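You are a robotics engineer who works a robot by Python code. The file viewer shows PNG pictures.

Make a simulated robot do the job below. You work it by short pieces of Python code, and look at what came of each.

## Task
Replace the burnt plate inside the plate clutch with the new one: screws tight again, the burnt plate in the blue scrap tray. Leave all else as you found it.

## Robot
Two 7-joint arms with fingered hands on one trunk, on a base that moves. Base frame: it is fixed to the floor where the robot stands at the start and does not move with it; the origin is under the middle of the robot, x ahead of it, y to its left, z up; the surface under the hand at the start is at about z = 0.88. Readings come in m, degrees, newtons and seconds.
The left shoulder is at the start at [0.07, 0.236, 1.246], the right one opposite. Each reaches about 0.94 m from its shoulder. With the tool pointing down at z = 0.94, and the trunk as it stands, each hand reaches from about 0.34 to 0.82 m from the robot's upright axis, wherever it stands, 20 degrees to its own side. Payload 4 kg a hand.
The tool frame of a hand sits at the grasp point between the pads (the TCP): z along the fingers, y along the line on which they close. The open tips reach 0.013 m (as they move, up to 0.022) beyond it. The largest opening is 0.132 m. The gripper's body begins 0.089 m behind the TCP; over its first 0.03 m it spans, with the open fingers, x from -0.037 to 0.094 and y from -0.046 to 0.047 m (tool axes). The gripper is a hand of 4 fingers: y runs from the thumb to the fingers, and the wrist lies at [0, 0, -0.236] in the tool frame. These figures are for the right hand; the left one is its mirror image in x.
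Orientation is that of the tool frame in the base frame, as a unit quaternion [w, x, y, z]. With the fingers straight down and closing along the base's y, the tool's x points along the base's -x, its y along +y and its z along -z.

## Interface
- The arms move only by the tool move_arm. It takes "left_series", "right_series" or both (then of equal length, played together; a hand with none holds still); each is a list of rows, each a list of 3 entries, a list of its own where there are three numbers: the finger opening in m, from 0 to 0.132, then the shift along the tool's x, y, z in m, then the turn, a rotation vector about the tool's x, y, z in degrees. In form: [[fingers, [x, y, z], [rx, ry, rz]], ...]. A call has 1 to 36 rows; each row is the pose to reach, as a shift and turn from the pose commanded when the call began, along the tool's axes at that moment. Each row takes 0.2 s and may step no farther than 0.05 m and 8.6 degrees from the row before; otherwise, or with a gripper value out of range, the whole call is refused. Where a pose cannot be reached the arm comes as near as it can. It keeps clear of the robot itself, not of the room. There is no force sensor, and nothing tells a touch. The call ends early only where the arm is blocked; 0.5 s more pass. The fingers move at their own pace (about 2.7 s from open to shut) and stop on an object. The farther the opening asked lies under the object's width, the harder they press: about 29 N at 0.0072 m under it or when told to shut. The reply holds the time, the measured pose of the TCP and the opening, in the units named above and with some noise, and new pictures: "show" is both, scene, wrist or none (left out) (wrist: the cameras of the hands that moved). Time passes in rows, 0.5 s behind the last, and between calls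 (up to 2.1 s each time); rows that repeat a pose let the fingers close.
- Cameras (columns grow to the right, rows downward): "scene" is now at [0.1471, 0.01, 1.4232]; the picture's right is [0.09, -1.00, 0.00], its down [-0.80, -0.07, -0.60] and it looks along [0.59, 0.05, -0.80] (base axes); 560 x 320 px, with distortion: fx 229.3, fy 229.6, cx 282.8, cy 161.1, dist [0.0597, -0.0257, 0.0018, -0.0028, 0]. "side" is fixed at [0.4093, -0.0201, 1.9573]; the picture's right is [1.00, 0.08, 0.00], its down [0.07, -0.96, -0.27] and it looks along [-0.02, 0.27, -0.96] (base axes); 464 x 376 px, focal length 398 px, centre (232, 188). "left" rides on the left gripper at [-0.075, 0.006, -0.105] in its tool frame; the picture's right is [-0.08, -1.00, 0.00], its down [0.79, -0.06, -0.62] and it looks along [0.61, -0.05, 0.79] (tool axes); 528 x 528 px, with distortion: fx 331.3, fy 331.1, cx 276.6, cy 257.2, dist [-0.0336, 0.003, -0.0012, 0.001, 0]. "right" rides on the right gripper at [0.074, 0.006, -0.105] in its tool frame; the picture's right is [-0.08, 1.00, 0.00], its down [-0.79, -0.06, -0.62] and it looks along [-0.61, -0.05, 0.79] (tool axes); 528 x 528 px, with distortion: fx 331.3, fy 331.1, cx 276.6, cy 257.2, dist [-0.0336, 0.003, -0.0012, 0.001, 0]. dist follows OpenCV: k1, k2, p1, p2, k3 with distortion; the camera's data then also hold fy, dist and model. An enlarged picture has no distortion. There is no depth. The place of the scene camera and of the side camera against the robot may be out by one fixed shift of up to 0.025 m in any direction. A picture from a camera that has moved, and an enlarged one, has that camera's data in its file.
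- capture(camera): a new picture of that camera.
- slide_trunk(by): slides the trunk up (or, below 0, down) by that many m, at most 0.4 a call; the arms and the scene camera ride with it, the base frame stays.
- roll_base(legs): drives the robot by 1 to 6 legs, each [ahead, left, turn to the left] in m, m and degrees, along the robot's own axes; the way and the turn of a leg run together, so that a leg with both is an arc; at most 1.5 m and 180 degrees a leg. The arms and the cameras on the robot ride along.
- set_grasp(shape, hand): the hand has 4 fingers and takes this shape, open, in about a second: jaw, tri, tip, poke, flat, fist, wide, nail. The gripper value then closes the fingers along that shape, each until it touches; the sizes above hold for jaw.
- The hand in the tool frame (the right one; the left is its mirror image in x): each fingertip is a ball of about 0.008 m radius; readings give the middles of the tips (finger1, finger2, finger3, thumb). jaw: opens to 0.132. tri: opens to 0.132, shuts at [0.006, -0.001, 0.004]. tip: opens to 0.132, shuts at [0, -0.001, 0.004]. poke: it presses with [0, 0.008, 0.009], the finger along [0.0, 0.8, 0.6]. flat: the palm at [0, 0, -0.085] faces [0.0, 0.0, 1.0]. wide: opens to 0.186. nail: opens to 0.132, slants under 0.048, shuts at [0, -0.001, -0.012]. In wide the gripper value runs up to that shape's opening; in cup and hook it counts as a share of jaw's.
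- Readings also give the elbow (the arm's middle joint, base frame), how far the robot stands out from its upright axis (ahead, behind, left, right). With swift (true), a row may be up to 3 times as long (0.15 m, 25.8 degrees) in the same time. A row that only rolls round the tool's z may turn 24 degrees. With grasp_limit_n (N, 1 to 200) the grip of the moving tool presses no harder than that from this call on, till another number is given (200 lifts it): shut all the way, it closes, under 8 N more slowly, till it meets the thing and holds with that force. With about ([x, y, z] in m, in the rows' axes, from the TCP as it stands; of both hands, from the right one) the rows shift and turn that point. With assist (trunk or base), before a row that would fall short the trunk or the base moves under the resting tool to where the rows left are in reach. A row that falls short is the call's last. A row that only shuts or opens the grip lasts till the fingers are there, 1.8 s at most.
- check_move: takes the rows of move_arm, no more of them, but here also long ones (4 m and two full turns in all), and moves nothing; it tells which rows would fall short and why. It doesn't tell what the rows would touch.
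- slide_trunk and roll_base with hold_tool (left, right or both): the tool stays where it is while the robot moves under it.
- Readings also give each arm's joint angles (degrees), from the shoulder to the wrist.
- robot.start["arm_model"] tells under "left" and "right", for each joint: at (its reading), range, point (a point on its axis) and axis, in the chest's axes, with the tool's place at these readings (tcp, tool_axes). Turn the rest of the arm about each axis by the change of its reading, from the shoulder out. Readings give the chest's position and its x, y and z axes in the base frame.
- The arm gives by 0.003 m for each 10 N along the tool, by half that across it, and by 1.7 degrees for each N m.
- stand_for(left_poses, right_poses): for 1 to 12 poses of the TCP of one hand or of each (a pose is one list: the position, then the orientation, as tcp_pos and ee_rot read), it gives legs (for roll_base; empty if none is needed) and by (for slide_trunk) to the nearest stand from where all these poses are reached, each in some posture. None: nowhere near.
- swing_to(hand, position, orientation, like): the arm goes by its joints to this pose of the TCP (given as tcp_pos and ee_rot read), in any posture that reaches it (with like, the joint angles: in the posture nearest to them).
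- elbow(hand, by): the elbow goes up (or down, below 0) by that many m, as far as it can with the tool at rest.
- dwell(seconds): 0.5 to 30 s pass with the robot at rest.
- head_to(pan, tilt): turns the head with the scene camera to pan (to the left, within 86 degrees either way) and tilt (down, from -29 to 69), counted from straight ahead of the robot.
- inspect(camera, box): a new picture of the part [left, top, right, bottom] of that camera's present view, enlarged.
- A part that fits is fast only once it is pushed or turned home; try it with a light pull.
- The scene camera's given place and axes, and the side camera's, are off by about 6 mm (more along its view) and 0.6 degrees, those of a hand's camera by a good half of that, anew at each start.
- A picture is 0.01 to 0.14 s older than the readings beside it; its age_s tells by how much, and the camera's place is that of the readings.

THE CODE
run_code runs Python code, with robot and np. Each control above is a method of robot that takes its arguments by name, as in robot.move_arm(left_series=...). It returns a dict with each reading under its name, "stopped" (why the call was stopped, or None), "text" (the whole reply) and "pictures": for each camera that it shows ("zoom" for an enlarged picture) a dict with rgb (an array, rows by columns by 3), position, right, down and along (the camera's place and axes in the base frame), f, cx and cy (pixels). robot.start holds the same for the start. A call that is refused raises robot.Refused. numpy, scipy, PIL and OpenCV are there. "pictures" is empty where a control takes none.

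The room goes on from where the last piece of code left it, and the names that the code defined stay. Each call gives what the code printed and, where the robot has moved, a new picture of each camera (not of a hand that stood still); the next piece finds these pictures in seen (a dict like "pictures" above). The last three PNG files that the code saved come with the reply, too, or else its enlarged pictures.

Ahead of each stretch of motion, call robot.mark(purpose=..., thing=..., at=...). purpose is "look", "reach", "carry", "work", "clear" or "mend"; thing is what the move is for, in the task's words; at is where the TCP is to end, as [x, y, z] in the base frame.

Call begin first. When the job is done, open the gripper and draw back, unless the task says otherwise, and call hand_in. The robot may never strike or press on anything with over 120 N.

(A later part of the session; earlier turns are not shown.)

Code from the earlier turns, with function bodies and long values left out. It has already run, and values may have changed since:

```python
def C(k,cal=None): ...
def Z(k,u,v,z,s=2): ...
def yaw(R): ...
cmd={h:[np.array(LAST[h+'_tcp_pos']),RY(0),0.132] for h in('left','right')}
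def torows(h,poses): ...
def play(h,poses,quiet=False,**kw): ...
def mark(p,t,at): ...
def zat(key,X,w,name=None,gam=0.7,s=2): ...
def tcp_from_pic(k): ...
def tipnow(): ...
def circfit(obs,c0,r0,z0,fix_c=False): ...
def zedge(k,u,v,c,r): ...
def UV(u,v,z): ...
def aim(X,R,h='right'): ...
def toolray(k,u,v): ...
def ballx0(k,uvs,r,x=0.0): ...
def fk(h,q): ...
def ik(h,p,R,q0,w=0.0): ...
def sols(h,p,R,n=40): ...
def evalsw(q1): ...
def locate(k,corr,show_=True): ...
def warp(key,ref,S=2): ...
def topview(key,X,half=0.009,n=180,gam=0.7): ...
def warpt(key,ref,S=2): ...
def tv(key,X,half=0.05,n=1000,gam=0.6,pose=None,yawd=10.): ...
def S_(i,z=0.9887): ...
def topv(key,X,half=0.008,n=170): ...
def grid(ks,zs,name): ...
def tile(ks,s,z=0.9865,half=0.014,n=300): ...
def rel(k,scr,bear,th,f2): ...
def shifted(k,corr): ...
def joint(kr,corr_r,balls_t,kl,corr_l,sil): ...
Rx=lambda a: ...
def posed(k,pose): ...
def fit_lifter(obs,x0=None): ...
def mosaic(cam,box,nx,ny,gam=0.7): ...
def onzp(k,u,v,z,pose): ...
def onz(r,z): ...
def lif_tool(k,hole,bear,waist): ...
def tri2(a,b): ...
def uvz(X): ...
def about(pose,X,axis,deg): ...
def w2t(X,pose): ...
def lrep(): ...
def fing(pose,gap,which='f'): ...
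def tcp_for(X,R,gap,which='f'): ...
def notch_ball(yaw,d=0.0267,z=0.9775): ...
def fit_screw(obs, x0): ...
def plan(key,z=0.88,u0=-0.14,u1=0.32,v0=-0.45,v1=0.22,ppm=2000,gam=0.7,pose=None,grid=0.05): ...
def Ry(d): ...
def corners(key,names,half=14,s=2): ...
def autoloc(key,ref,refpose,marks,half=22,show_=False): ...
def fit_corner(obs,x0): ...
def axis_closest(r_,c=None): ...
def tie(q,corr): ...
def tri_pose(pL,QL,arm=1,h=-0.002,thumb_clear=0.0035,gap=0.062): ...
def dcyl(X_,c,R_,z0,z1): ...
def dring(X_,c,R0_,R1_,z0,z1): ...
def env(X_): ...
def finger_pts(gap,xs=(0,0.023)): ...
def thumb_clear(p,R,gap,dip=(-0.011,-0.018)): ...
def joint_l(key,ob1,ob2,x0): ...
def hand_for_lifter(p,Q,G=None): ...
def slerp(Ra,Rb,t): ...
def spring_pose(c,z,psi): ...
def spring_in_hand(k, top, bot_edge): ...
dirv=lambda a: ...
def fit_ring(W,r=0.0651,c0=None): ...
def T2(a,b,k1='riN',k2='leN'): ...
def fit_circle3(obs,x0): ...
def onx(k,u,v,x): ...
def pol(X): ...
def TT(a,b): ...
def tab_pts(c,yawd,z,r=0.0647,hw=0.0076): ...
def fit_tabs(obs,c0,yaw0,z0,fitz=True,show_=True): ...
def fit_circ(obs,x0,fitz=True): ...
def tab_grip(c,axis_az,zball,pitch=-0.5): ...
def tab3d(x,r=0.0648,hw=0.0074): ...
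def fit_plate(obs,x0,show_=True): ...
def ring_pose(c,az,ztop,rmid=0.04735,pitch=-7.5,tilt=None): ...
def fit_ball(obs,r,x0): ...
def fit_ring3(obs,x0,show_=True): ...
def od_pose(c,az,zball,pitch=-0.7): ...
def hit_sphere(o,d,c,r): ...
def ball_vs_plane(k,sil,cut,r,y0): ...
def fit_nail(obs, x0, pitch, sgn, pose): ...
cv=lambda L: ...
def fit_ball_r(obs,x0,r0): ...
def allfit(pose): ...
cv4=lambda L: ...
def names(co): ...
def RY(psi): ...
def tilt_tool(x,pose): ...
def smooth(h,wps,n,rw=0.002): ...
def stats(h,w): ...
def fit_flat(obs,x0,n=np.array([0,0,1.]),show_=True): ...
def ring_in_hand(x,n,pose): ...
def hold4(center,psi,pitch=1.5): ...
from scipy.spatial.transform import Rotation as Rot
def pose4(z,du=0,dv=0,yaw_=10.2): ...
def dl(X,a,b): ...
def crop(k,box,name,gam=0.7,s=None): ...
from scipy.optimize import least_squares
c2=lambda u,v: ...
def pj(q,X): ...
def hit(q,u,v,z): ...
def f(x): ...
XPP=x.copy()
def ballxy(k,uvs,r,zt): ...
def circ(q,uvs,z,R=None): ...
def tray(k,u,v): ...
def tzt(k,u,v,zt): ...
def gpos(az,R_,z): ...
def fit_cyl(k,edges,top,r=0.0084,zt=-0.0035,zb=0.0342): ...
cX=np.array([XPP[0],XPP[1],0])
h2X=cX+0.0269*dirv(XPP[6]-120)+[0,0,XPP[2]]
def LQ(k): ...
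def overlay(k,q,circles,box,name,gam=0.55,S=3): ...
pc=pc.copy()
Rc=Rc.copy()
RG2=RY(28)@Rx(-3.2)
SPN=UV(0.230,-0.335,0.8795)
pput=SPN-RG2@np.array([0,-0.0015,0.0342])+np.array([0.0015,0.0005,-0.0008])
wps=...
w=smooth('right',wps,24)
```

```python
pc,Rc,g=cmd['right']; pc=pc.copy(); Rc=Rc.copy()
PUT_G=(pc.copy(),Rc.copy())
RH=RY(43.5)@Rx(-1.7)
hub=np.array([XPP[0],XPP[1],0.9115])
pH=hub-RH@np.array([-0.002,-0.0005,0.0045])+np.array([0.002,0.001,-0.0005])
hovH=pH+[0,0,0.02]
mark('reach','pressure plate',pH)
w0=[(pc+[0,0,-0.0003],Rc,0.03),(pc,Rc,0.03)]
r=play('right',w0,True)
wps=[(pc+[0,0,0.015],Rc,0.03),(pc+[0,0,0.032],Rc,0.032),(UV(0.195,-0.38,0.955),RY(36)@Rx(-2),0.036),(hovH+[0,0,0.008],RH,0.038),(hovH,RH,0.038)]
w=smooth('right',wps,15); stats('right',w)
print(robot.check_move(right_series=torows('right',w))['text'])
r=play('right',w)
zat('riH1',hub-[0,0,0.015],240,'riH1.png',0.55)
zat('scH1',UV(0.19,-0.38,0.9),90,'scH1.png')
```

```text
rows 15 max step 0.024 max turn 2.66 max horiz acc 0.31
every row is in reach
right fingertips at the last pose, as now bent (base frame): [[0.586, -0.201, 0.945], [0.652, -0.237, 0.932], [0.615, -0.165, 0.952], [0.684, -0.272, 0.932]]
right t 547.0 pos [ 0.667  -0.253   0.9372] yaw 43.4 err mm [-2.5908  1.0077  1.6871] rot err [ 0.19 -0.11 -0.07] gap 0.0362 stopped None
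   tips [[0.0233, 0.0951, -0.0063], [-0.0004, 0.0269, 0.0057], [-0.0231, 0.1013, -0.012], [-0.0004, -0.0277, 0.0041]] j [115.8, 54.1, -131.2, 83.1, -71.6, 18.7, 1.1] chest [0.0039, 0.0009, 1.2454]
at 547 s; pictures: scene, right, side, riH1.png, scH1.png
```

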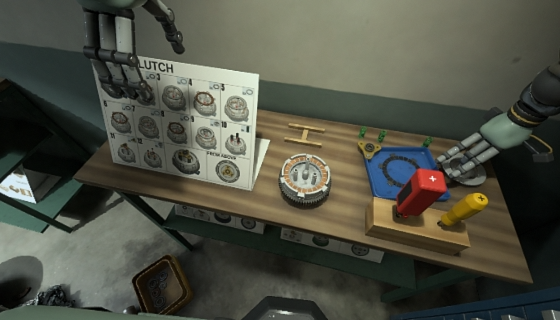

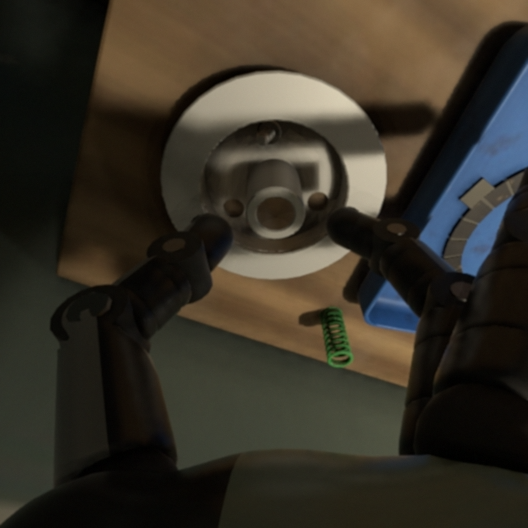

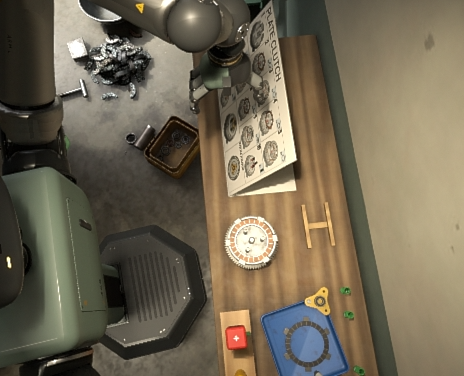

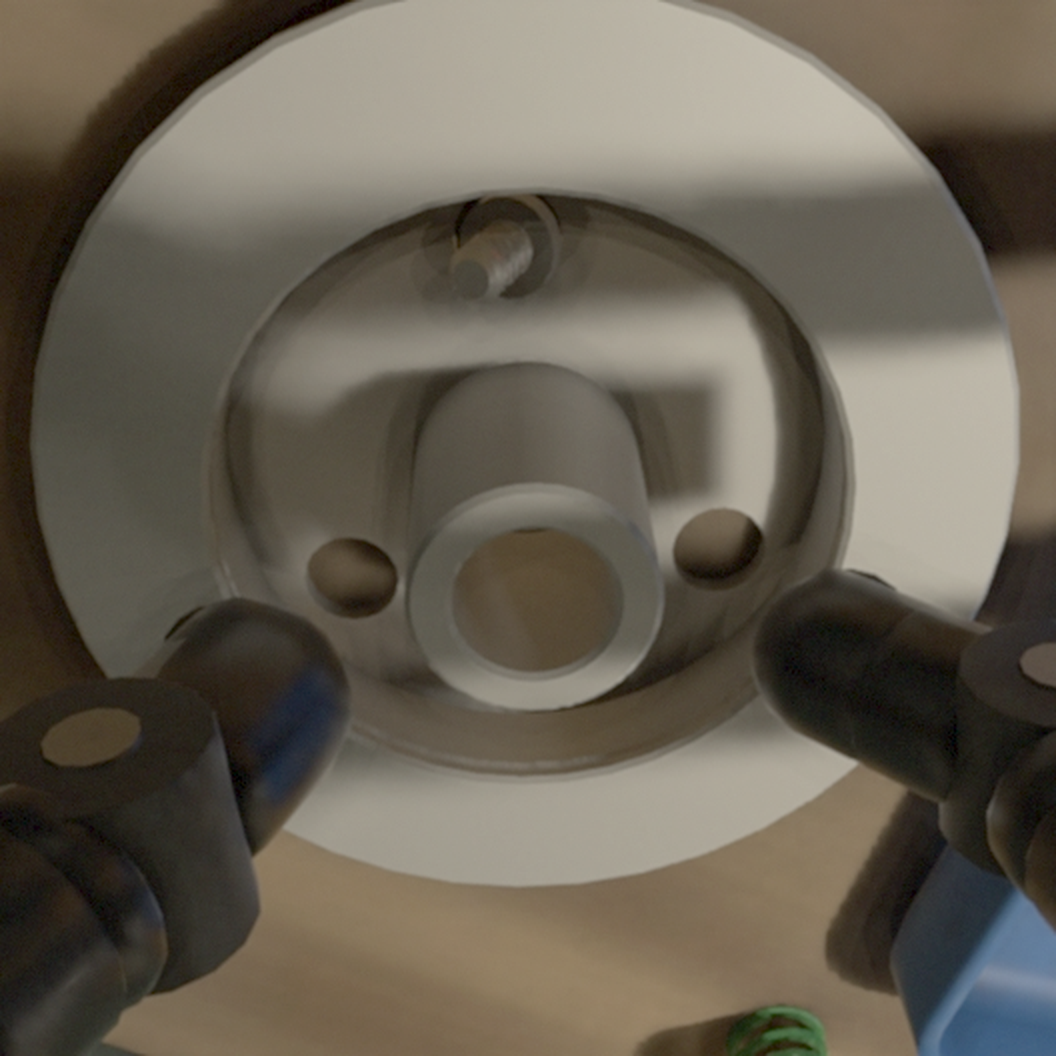

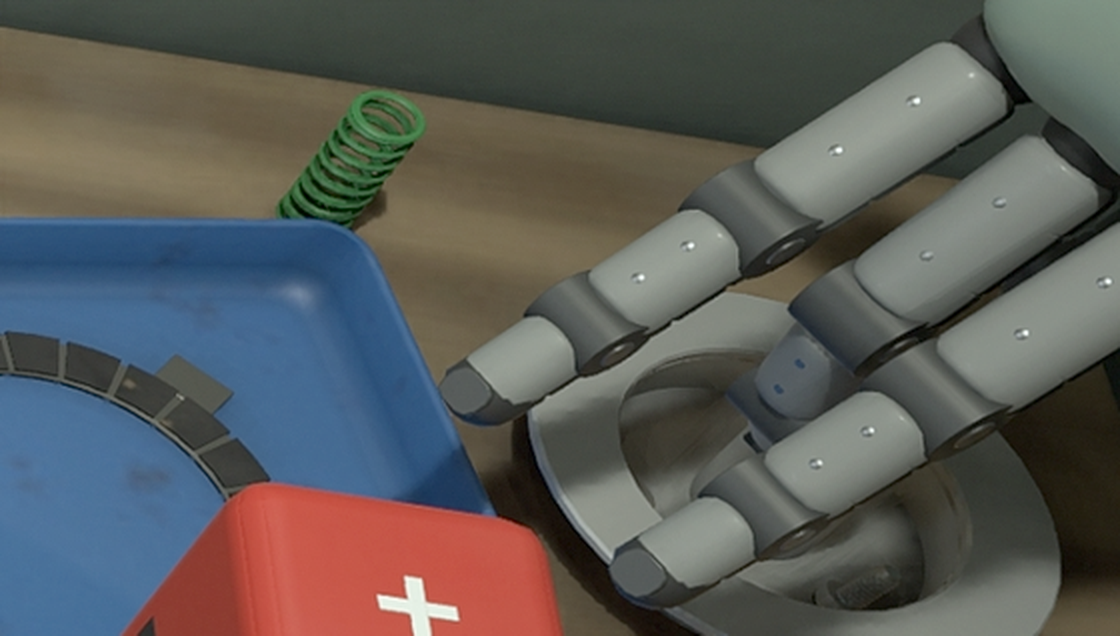

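```python
def fit_pp(k,holes,hubtop,rim,x0=None,show_=True):
    """pressure plate in the tool frame: floor centre(3), tilt(2), yaw of hole 2 from tool x. holes: dict idx->uv"""
    q=C(k); pose=tcp_from_pic(k)
    def model(x):
        Rm=Rot.from_rotvec([np.radians(x[3]),np.radians(x[4]),0]).as_matrix()@Rot.from_euler('z',x[5],degrees=True).as_matrix()
        return np.array(x[:3]),Rm
    def f(x):
        c,Rm=model(x); W=lambda p: pose[0]+pose[1]@(c+Rm@np.array(p)); r=[]
        for i,uv in holes.items():
            a=np.radians({2:0,0:-120,1:120}[i]); r+=list(pj(q,W([0.0269*np.cos(a),0.0269*np.sin(a),0]))-uv)
        if hubtop is not None: r+=list(pj(q,W([0,0,-0.0324]))-hubtop)
        for u,v in rim:
            o,d=tray(k,u,v); o=Rm.T@(o-c); d=Rm.T@d; X=o+d*(-0.01535-o[2])/d[2]; r.append((np.hypot(X[0],X[1])-0.0356)*5000)
        return np.array(r)
    s=least_squares(f,x0 if x0 is not None else [0,0,0.04,0,0,0],x_scale=[1e-3]*3+[1]*3,loss='soft_l1',f_scale=2)
    c,Rm=model(s.x)
    if show_: print('floor centre',(c*1000).round(1),'hub top',((c+Rm@[0,0,-0.0324])*1000).round(1),'tilt',s.x[3:5].round(2),'yaw',round(s.x[5],2),'res',s.fun.round(1))
    return c,Rm
c,Rm=fit_pp('riH1',{0:(352,578),1:(717,548)},(537,597),[(205,480),(225,385),(290,292),(380,228),(530,190),(660,208),(770,280),(835,380),(856,490),(760,700),(660,760),(530,782),(400,755)],[0,0,0.054,0,0,0])
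pose=tcp_from_pic('riH1'); print(uvz(pose[0]+pose[1]@c), pose[0]-cmd['right'][0])
```

```text
floor centre [-1.5 -2.5 53. ] hub top [-1.  -1.4 20.6] tilt [ 1.99 -0.83] yaw 0.49 res [-0.3  0.9  5.7  3.4  0.4  1.5  1.5  0.9 -1.5 -2.6 -2.   0.5  0.1 -0.2  1.1  4.9  3.9  1.1 -1.1]
[ 156.1 -423.9  882.4] [-0.0036 -0.0012 -0.    ]
at 547 s; pictures: none, as the robot has not moved
```

```python
pc,Rc,g=cmd['right']; pc=pc.copy(); Rc=Rc.copy()
pa=pc+Rc@np.array([0.0008,-0.001,0.0203])
mark('reach','pressure plate',pa)
r=play('right',smooth('right',[(pa,Rc,0.035)],5))
zat('riH2',hub-[0,0,0.015],260,'riH2.png',0.55)
```

```text
right t 548.4 pos [ 0.6661 -0.2548  0.9169] yaw 43.4 err mm [-3.184   0.0466  1.7079] rot err [ 0.19 -0.11 -0.07] gap 0.0342 stopped None
   tips [[0.0231, 0.0989, -0.0084], [0.0001, 0.0238, 0.0042], [-0.0231, 0.1013, -0.012], [-0.0001, -0.0274, 0.0035]] j [112.7, 54.6, -130.0, 82.7, -70.1, 17.2, 1.0] chest [0.0039, 0.0009, 1.2454]
at 548 s; pictures: scene, right, side, riH2.png
```

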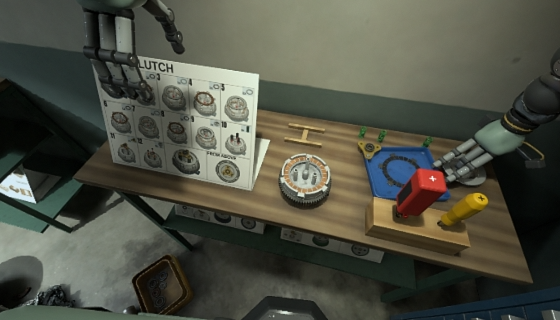

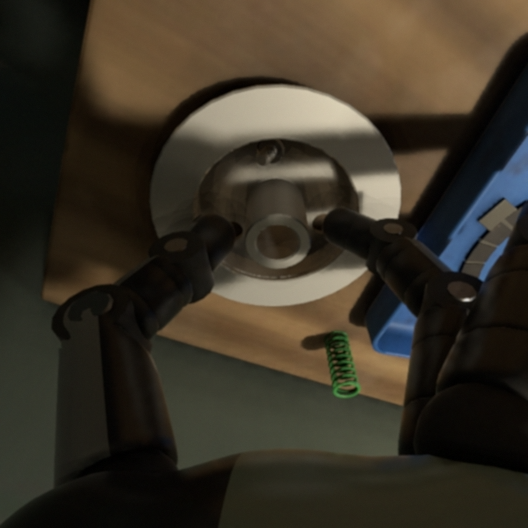

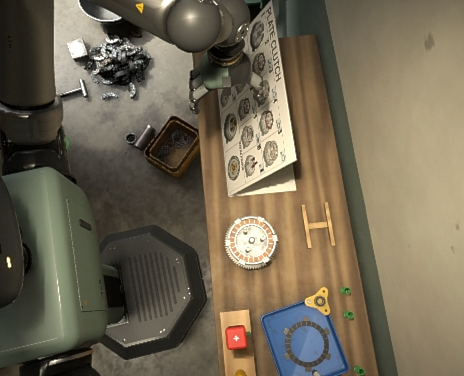

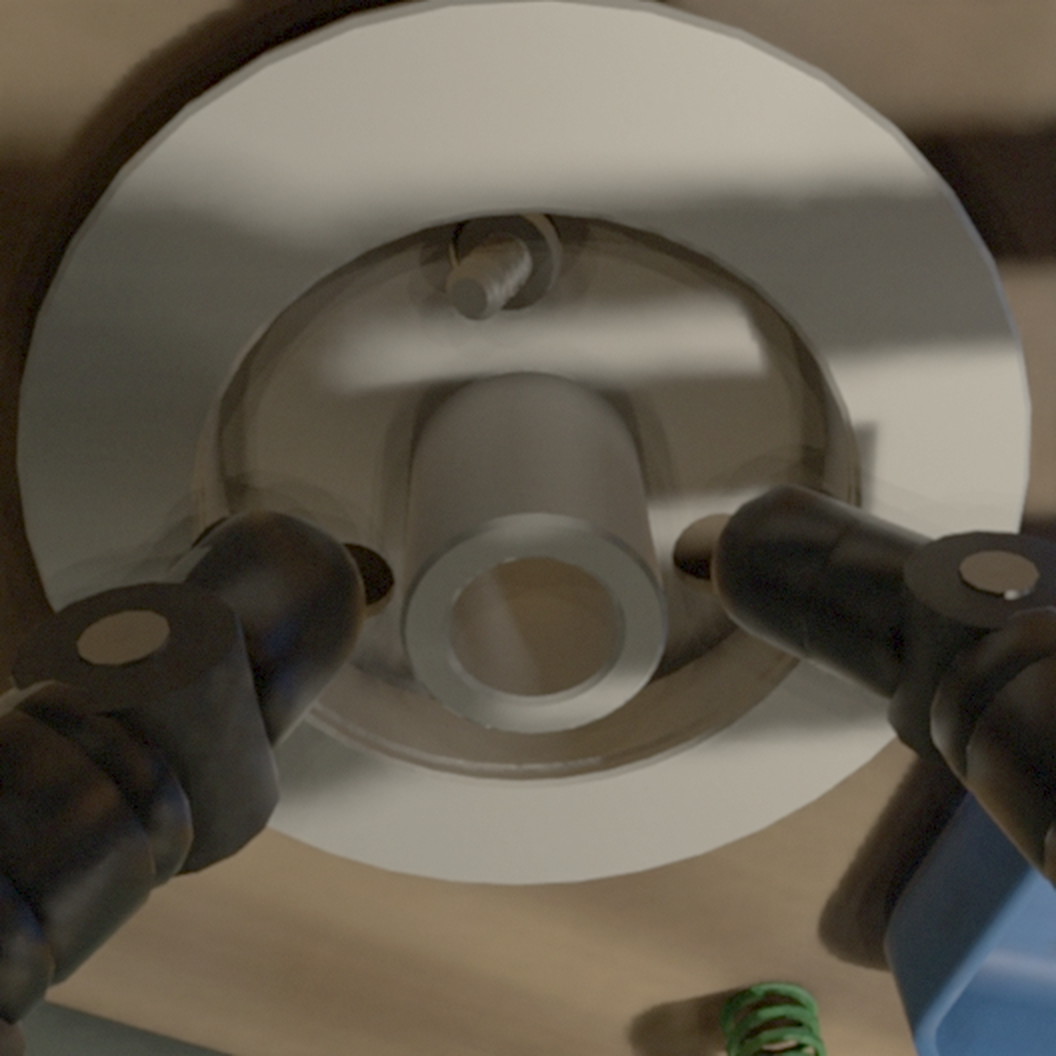

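```python
c,Rm=fit_pp('riH2',{},(536,624),[(192,490),(225,375),(290,292),(390,232),(530,208),(650,228),(760,290),(835,385),(861,490),(770,700),(660,762),(530,786),(400,760),(310,715)],[-0.002,0,0.033,1.7,0,0])
print(ballxy('riH2',[(712,570),(722,530),(750,500),(780,487),(725,610)],0.0082,0.0042))
print(ballxy('riH2',[(364,595),(352,555),(320,523),(275,510),(350,640)],0.0093,0.0035))
print(tzt('riH2',536,624,0.0005)*1000, np.linalg.norm(tzt('riH2',402,630,0.001)-tzt('riH2',668,618,0.001)))
```

```text
floor centre [-2.8 -1.6 32.6] hub top [-2.1 -1.   0.2] tilt [ 1.07 -1.17] yaw -10.38 res [-2.9  1.4  3.6  1.9  1.4  0.1 -1.8 -2.1 -1.9 -0.8  0.3  3.5  0.3 -0.1 -2.8  0.3]
(array([ 0.1, 25.3]), array([ 0.08,  0.06, -0.04, -0.05, -0.11]))
(array([  0.5, -27.3]), array([ 0.18,  0.18,  0.01, -0.26, -0.36]))
[-2.1896 -0.6797  0.5   ] 0.02640385929088717
at 548 s; pictures: none, as the robot has not moved
```

```python
pc,Rc,g=cmd['right']; pc=pc.copy(); Rc=Rc.copy()
pa=pc+Rc@np.array([-0.0003,0,0])
PICK_P2=(pa.copy(),Rc.copy())
r=play('right',[(pa,Rc,0.018)]*3,True,grasp_limit_n=15)
mark('carry','pressure plate',UV(0,0,0.969))
w=[(pa+[0,0,dz],Rc,0.018) for dz in [0.0007,0.002,0.0037,0.0057,0.008,0.0105,0.013,0.0155,0.018,0.020,0.0215,0.022]]
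r=play('right',w)
zat('riH3',cmd['right'][0]-[0,0,0.02],260,'riH3.png',0.55)
zat('leH3',UV(0.15,-0.43,0.90),66,'leH3.png',0.6)
zat('scH3',UV(0.15,-0.43,0.90),50,'scH3.png',0.6)
```

```text
right t 552.6 pos [ 0.6693 -0.2551  0.939 ] yaw 43.5 err mm [-0.2016 -0.4599  1.8079] rot err [ 0.34 -0.17  0.03] gap 0.0232 stopped None
   tips [[0.0235, 0.0765, 0.0034], [0.0003, 0.0167, 0.0042], [-0.0224, 0.0777, 0.0036], [0.0004, -0.02, 0.0027]] j [114.9, 54.4, -129.4, 82.5, -72.9, 18.2, 0.3] chest [0.0041, 0.0009, 1.2454]
at 553 s; pictures: scene, right, side, riH3.png, leH3.png, scH3.png
```

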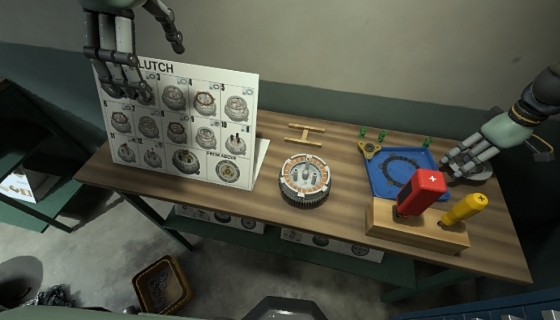

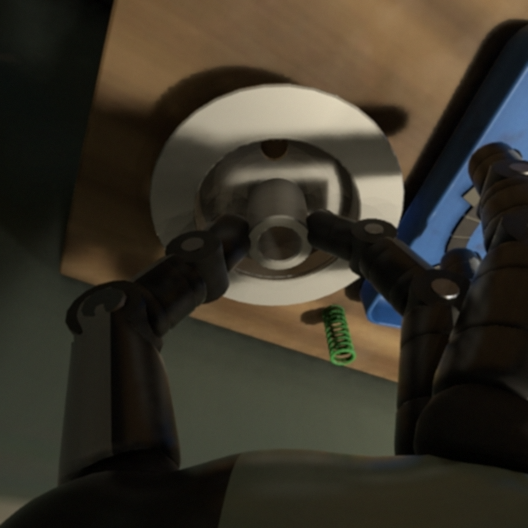

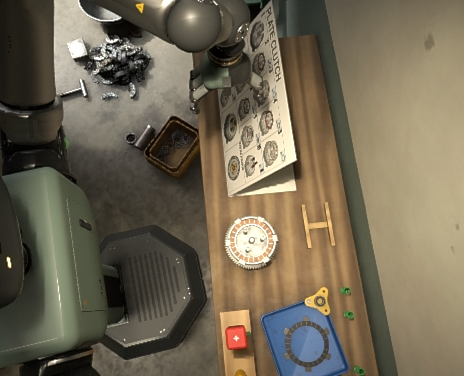

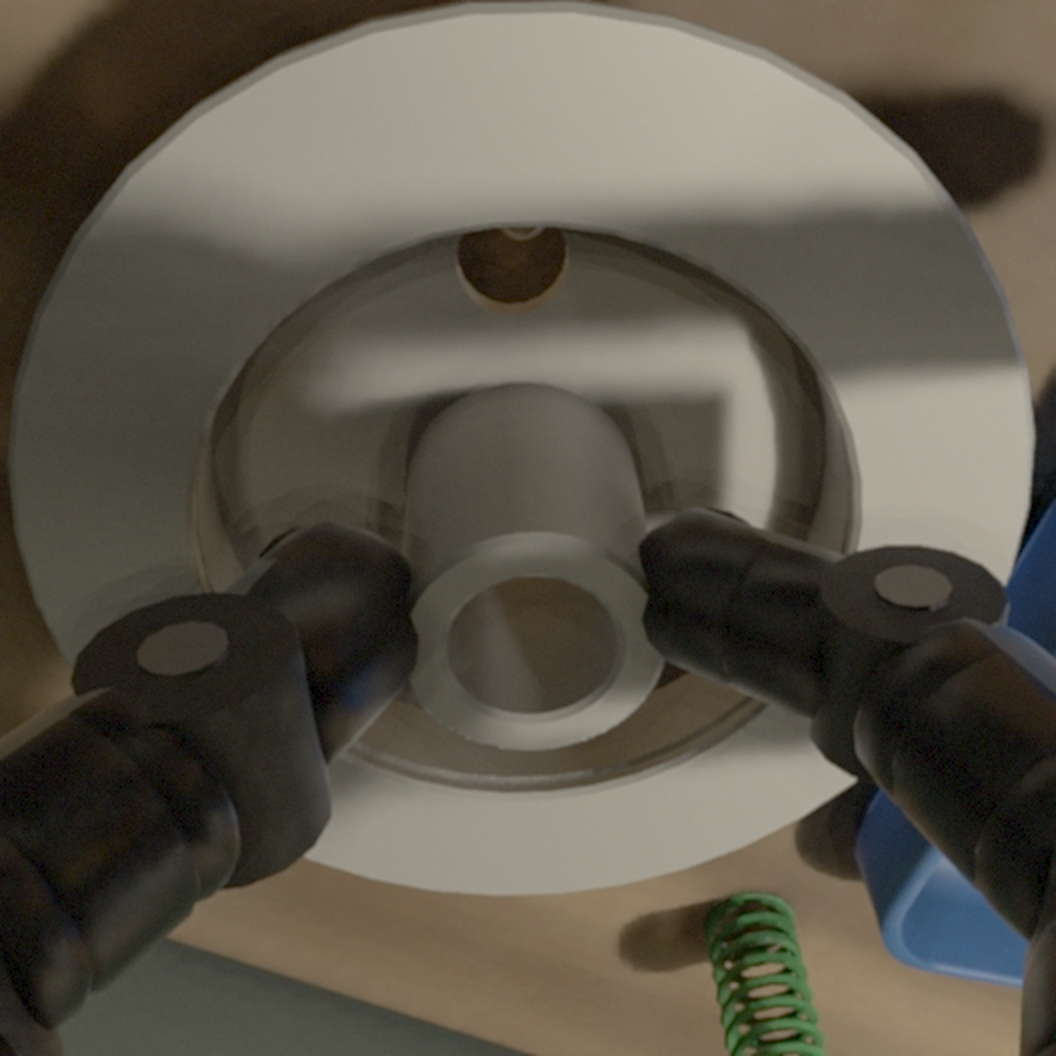

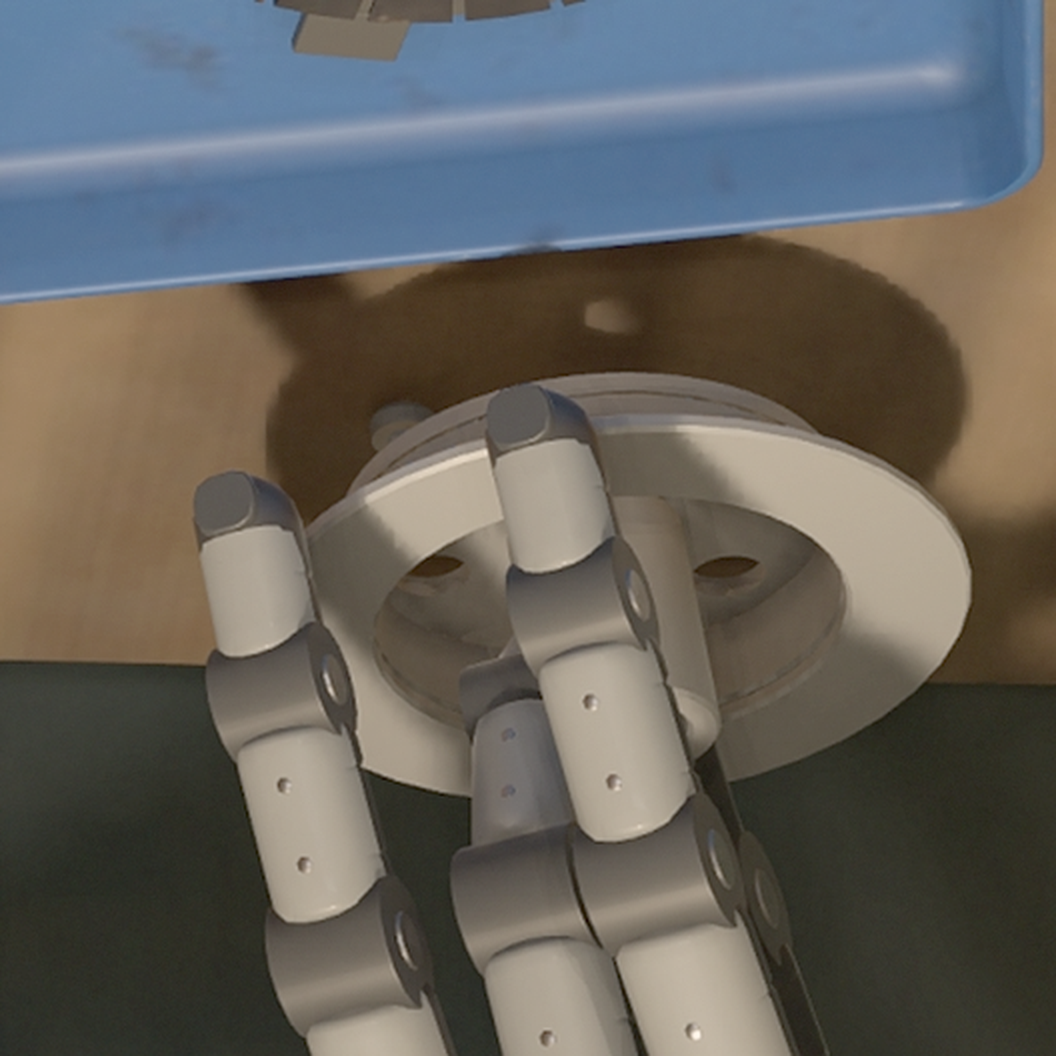

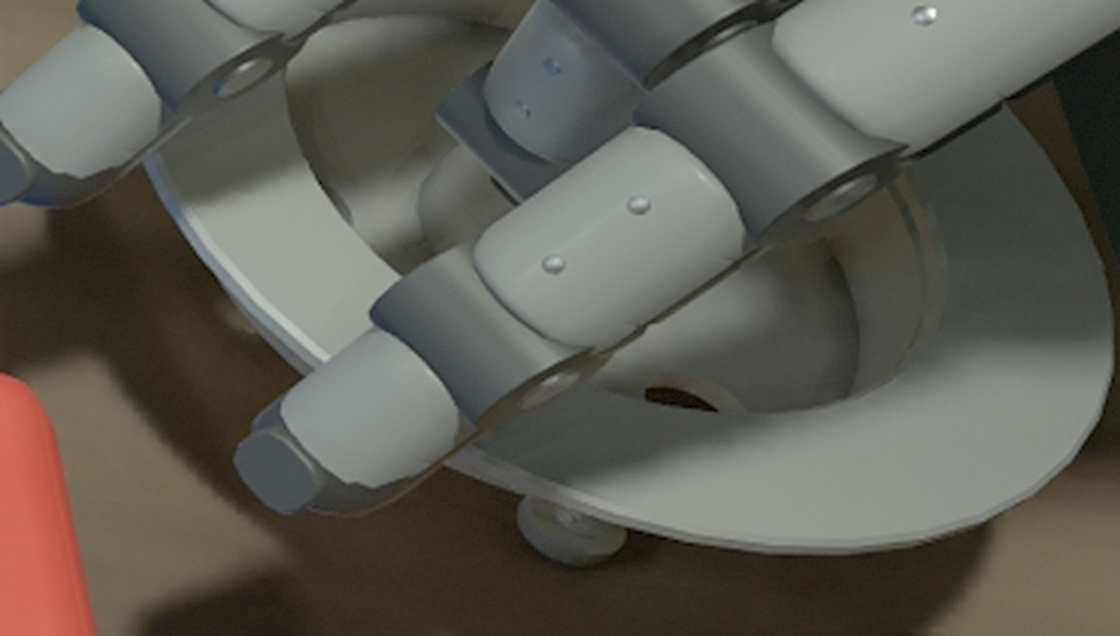

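```python
q=C('riH3'); pose=tcp_from_pic('riH3')
def hole_centre(k,uvs,zt,r=None):
    Xs=np.array([tzt(k,u,v,zt) for u,v in uvs])
    s=least_squares(lambda x:(np.linalg.norm(Xs[:,:2]-x[:2],axis=1)-(x[2] if r is None else r))*1000,[*Xs[:,:2].mean(0),0.0057],x_scale=1e-3)
    X=np.array([s.x[0],s.x[1],zt]); pose=tcp_from_pic(k); return tuple(pj(C(k),pose[0]+pose[1]@X)),s.x[2]
hc,rh=hole_centre('riH3',[(456,258),(468,292),(512,314),(555,297),(570,258)],0.0326); print(hc,rh)
rimH=[(189,500),(215,395),(285,305),(390,245),(520,221),(650,242),(760,300),(835,395),(861,500),(770,712),(660,773),(530,797),(400,775),(335,742)]
cP,RP=fit_pp('riH3',{2:hc},(535,643),rimH,[-0.002,0,0.033,1.7,0,0])
print('plate normal in base',pose[1]@RP[:,2])
print('screw on table', uvz(hit(LQ('leH3'),402,425,0.881)), uvz(Z('scH3',572,530,0.881)))
```

```text
(np.float64(513.1741819059754), np.float64(259.0615498118572)) 0.00602778787278666
floor centre [-2.3 -0.6 32. ] hub top [-2.3 -0.3 -0.4] tilt [ 0.55 -0.02] yaw 0.77 res [-0.1 -2.7 -3.4  0.5  4.1  4.1  3.1  0.9 -0.5 -1.4 -0.3 -0.4 -0.3  3.  -0.3 -0.4 -0.5 -1.5]
plate normal in base [-0.0109  0.0208 -0.9997]
screw on table [ 134.2 -437.1  881. ] [ 132.  -438.7  881. ]
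at 553 s; pictures: none, as the robot has not moved
```

```python
pc,Rc,g=cmd['right']; pc=pc.copy(); Rc=Rc.copy()
def ppose(zf,cP,RP,E=np.array([-0.0017,-0.0012,0.0008]),dyaw=0):
    xw=dirv(250+dyaw); zw=np.array([0,0,-1.]); Rw=np.stack([xw,np.cross(zw,xw),zw],1); Rn=Rw@RP.T
    return UV(0,0,zf)-Rn@cP-E,Rn
pT,RT_=ppose(0.9848,cP,RP); print(pT,yaw(RT_))
wps=[(pc+[0,0,0.018],Rc,0.018),(UV(0.152,-0.37,0.988),RY(48)@Rx(-1.2),0.018),(UV(0.135,-0.25,1.008),RY(56)@Rx(-0.8),0.018),(UV(0.095,-0.125,1.022),RY(64)@Rx(-0.6),0.018),(UV(0.03,-0.03,1.026),RT_,0.018),(pT+[0,0,0.004],RT_,0.018),(pT,RT_,0.018)]
w=smooth('right',wps,30); stats('right',w)
for p,R,g in w: print(uvz(p).round(0),end=' ')
print(robot.check_move(right_series=torows('right',w))['text'])
mark('carry','pressure plate',pT)
r=play('right',w)
zat('riH4',cmd['right'][0]-[0,0,0.02],260,'riH4.png',0.55)
zat('leH4',UV(0,0,0.975),110,'leH4.png',0.7)
zat('scH4',UV(0,0,0.975),70,'scH4.png',0.7)
```

```text
[0.4412 0.1349 1.016 ] 70.76980780946703
rows 30 max step 0.031 max turn 1.89 max horiz acc 0.18
[ 158. -424.  938.] [ 158. -424.  940.] [ 158. -424.  944.] [ 158. -424.  950.] [ 158. -424.  957.] [ 157. -419.  965.] [ 156. -408.  974.] [ 154. -389.  982.] [ 152. -368.  989.] [ 149. -346.  994.] [ 146. -322.  998.] [ 143. -295. 1002.] [ 138. -266. 1006.] [ 132. -237. 1010.] [ 125. -207. 1014.] [ 116. -178. 1017.] [ 106. -149. 1020.] [  94. -124. 1022.] [  82. -100. 1024.] [  68.  -78. 1025.] [  54.  -60. 1025.] [  42.  -44. 1026.] [  31.  -31. 1026.] [  19.  -18. 1026.] [   9.   -8. 1024.] [   3.   -3. 1022.] [   1.   -1. 1021.] [   0.   -1. 1019.] [   0.   -1. 1017.] [   0.   -1. 1016.] every row is in reach
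right fingertips at the last pose, as now bent (base frame): [[0.36, 0.139, 1.014], [0.424, 0.141, 1.013], [0.374, 0.182, 1.014], [0.459, 0.128, 1.014]]
right t 559.3 pos [0.4403 0.133  1.0165] yaw 70.5 err mm [-0.9483 -1.9088  0.5241] rot err [-0.06  0.11 -0.31] gap 0.0232 stopped None
   tips [[0.0235, 0.0765, 0.0034], [0.0003, 0.0167, 0.0042], [-0.0224, 0.0777, 0.0036], [0.0004, -0.02, 0.0027]] j [118.7, 12.3, -109.1, 106.8, -69.3, 23.5, 41.7] chest [0.0042, 0.0026, 1.2474]
at 559 s; pictures: scene, right, side, riH4.png, leH4.png, scH4.png
```

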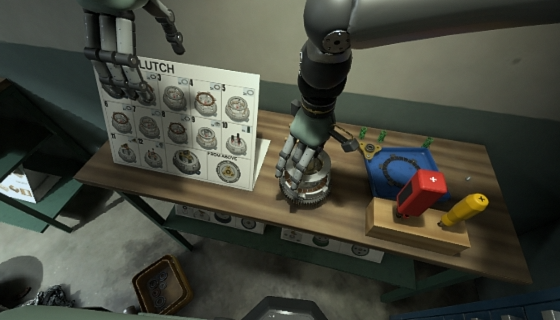

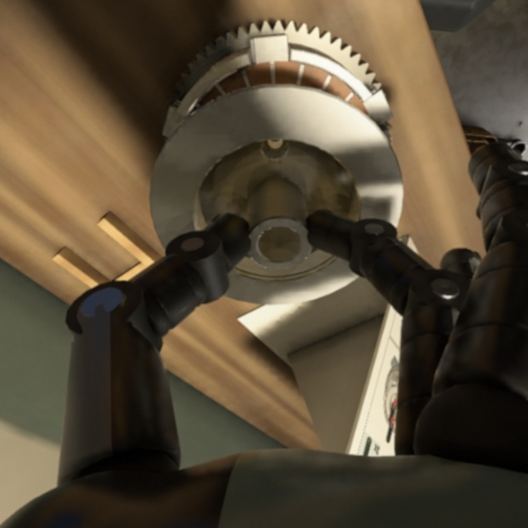

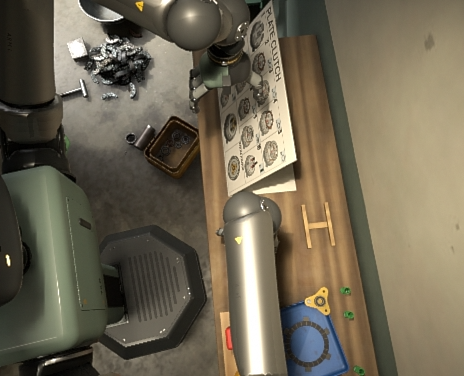

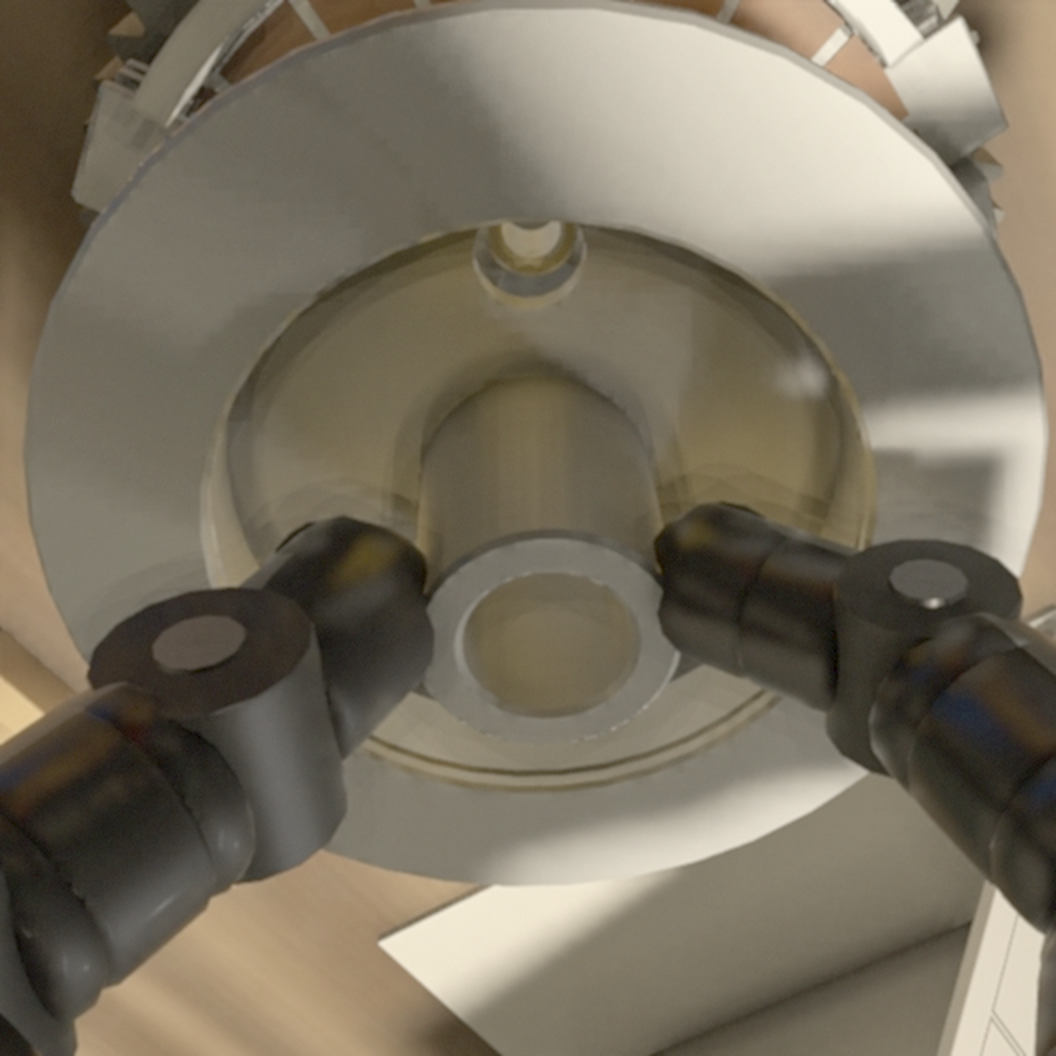

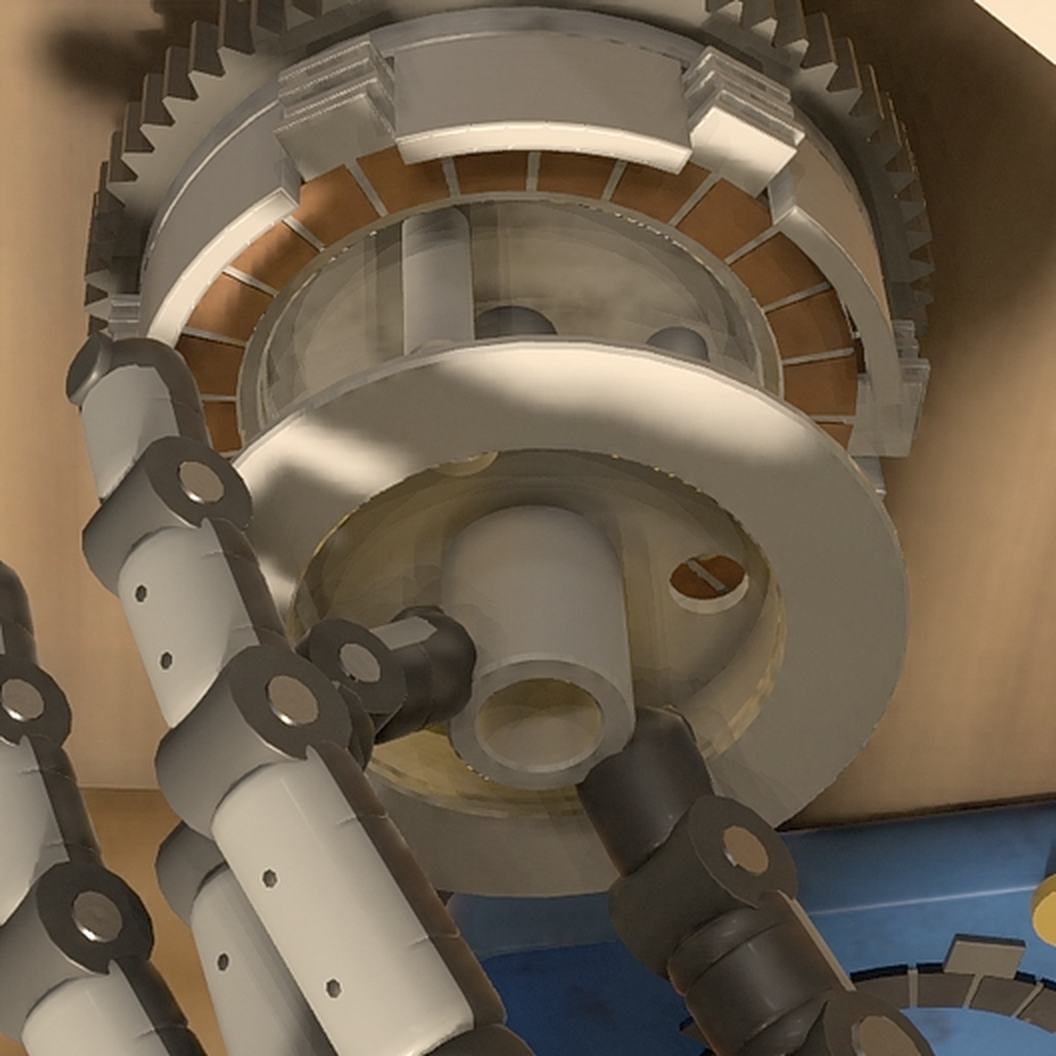

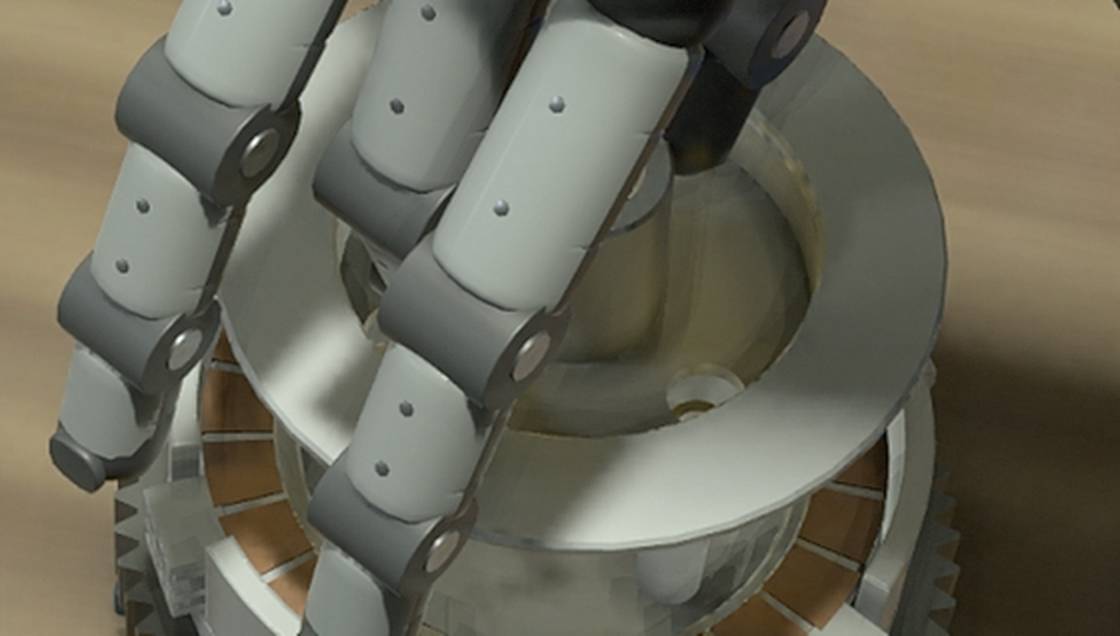

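```python
zat('riH4w',cmd['right'][0]+cmd['right'][1]@np.array([0.015,0,0.04]),330,'riH4w.png',0.7)
zat('riH4z',S_(2,0.981),70,'riH4z.png',0.7)
zat('leH4z',UV(0.005,0.012,0.985),66,'leH4z.png',0.7)
```

```text
at 559 s; pictures: riH4w.png, riH4z.png, leH4z.png
```

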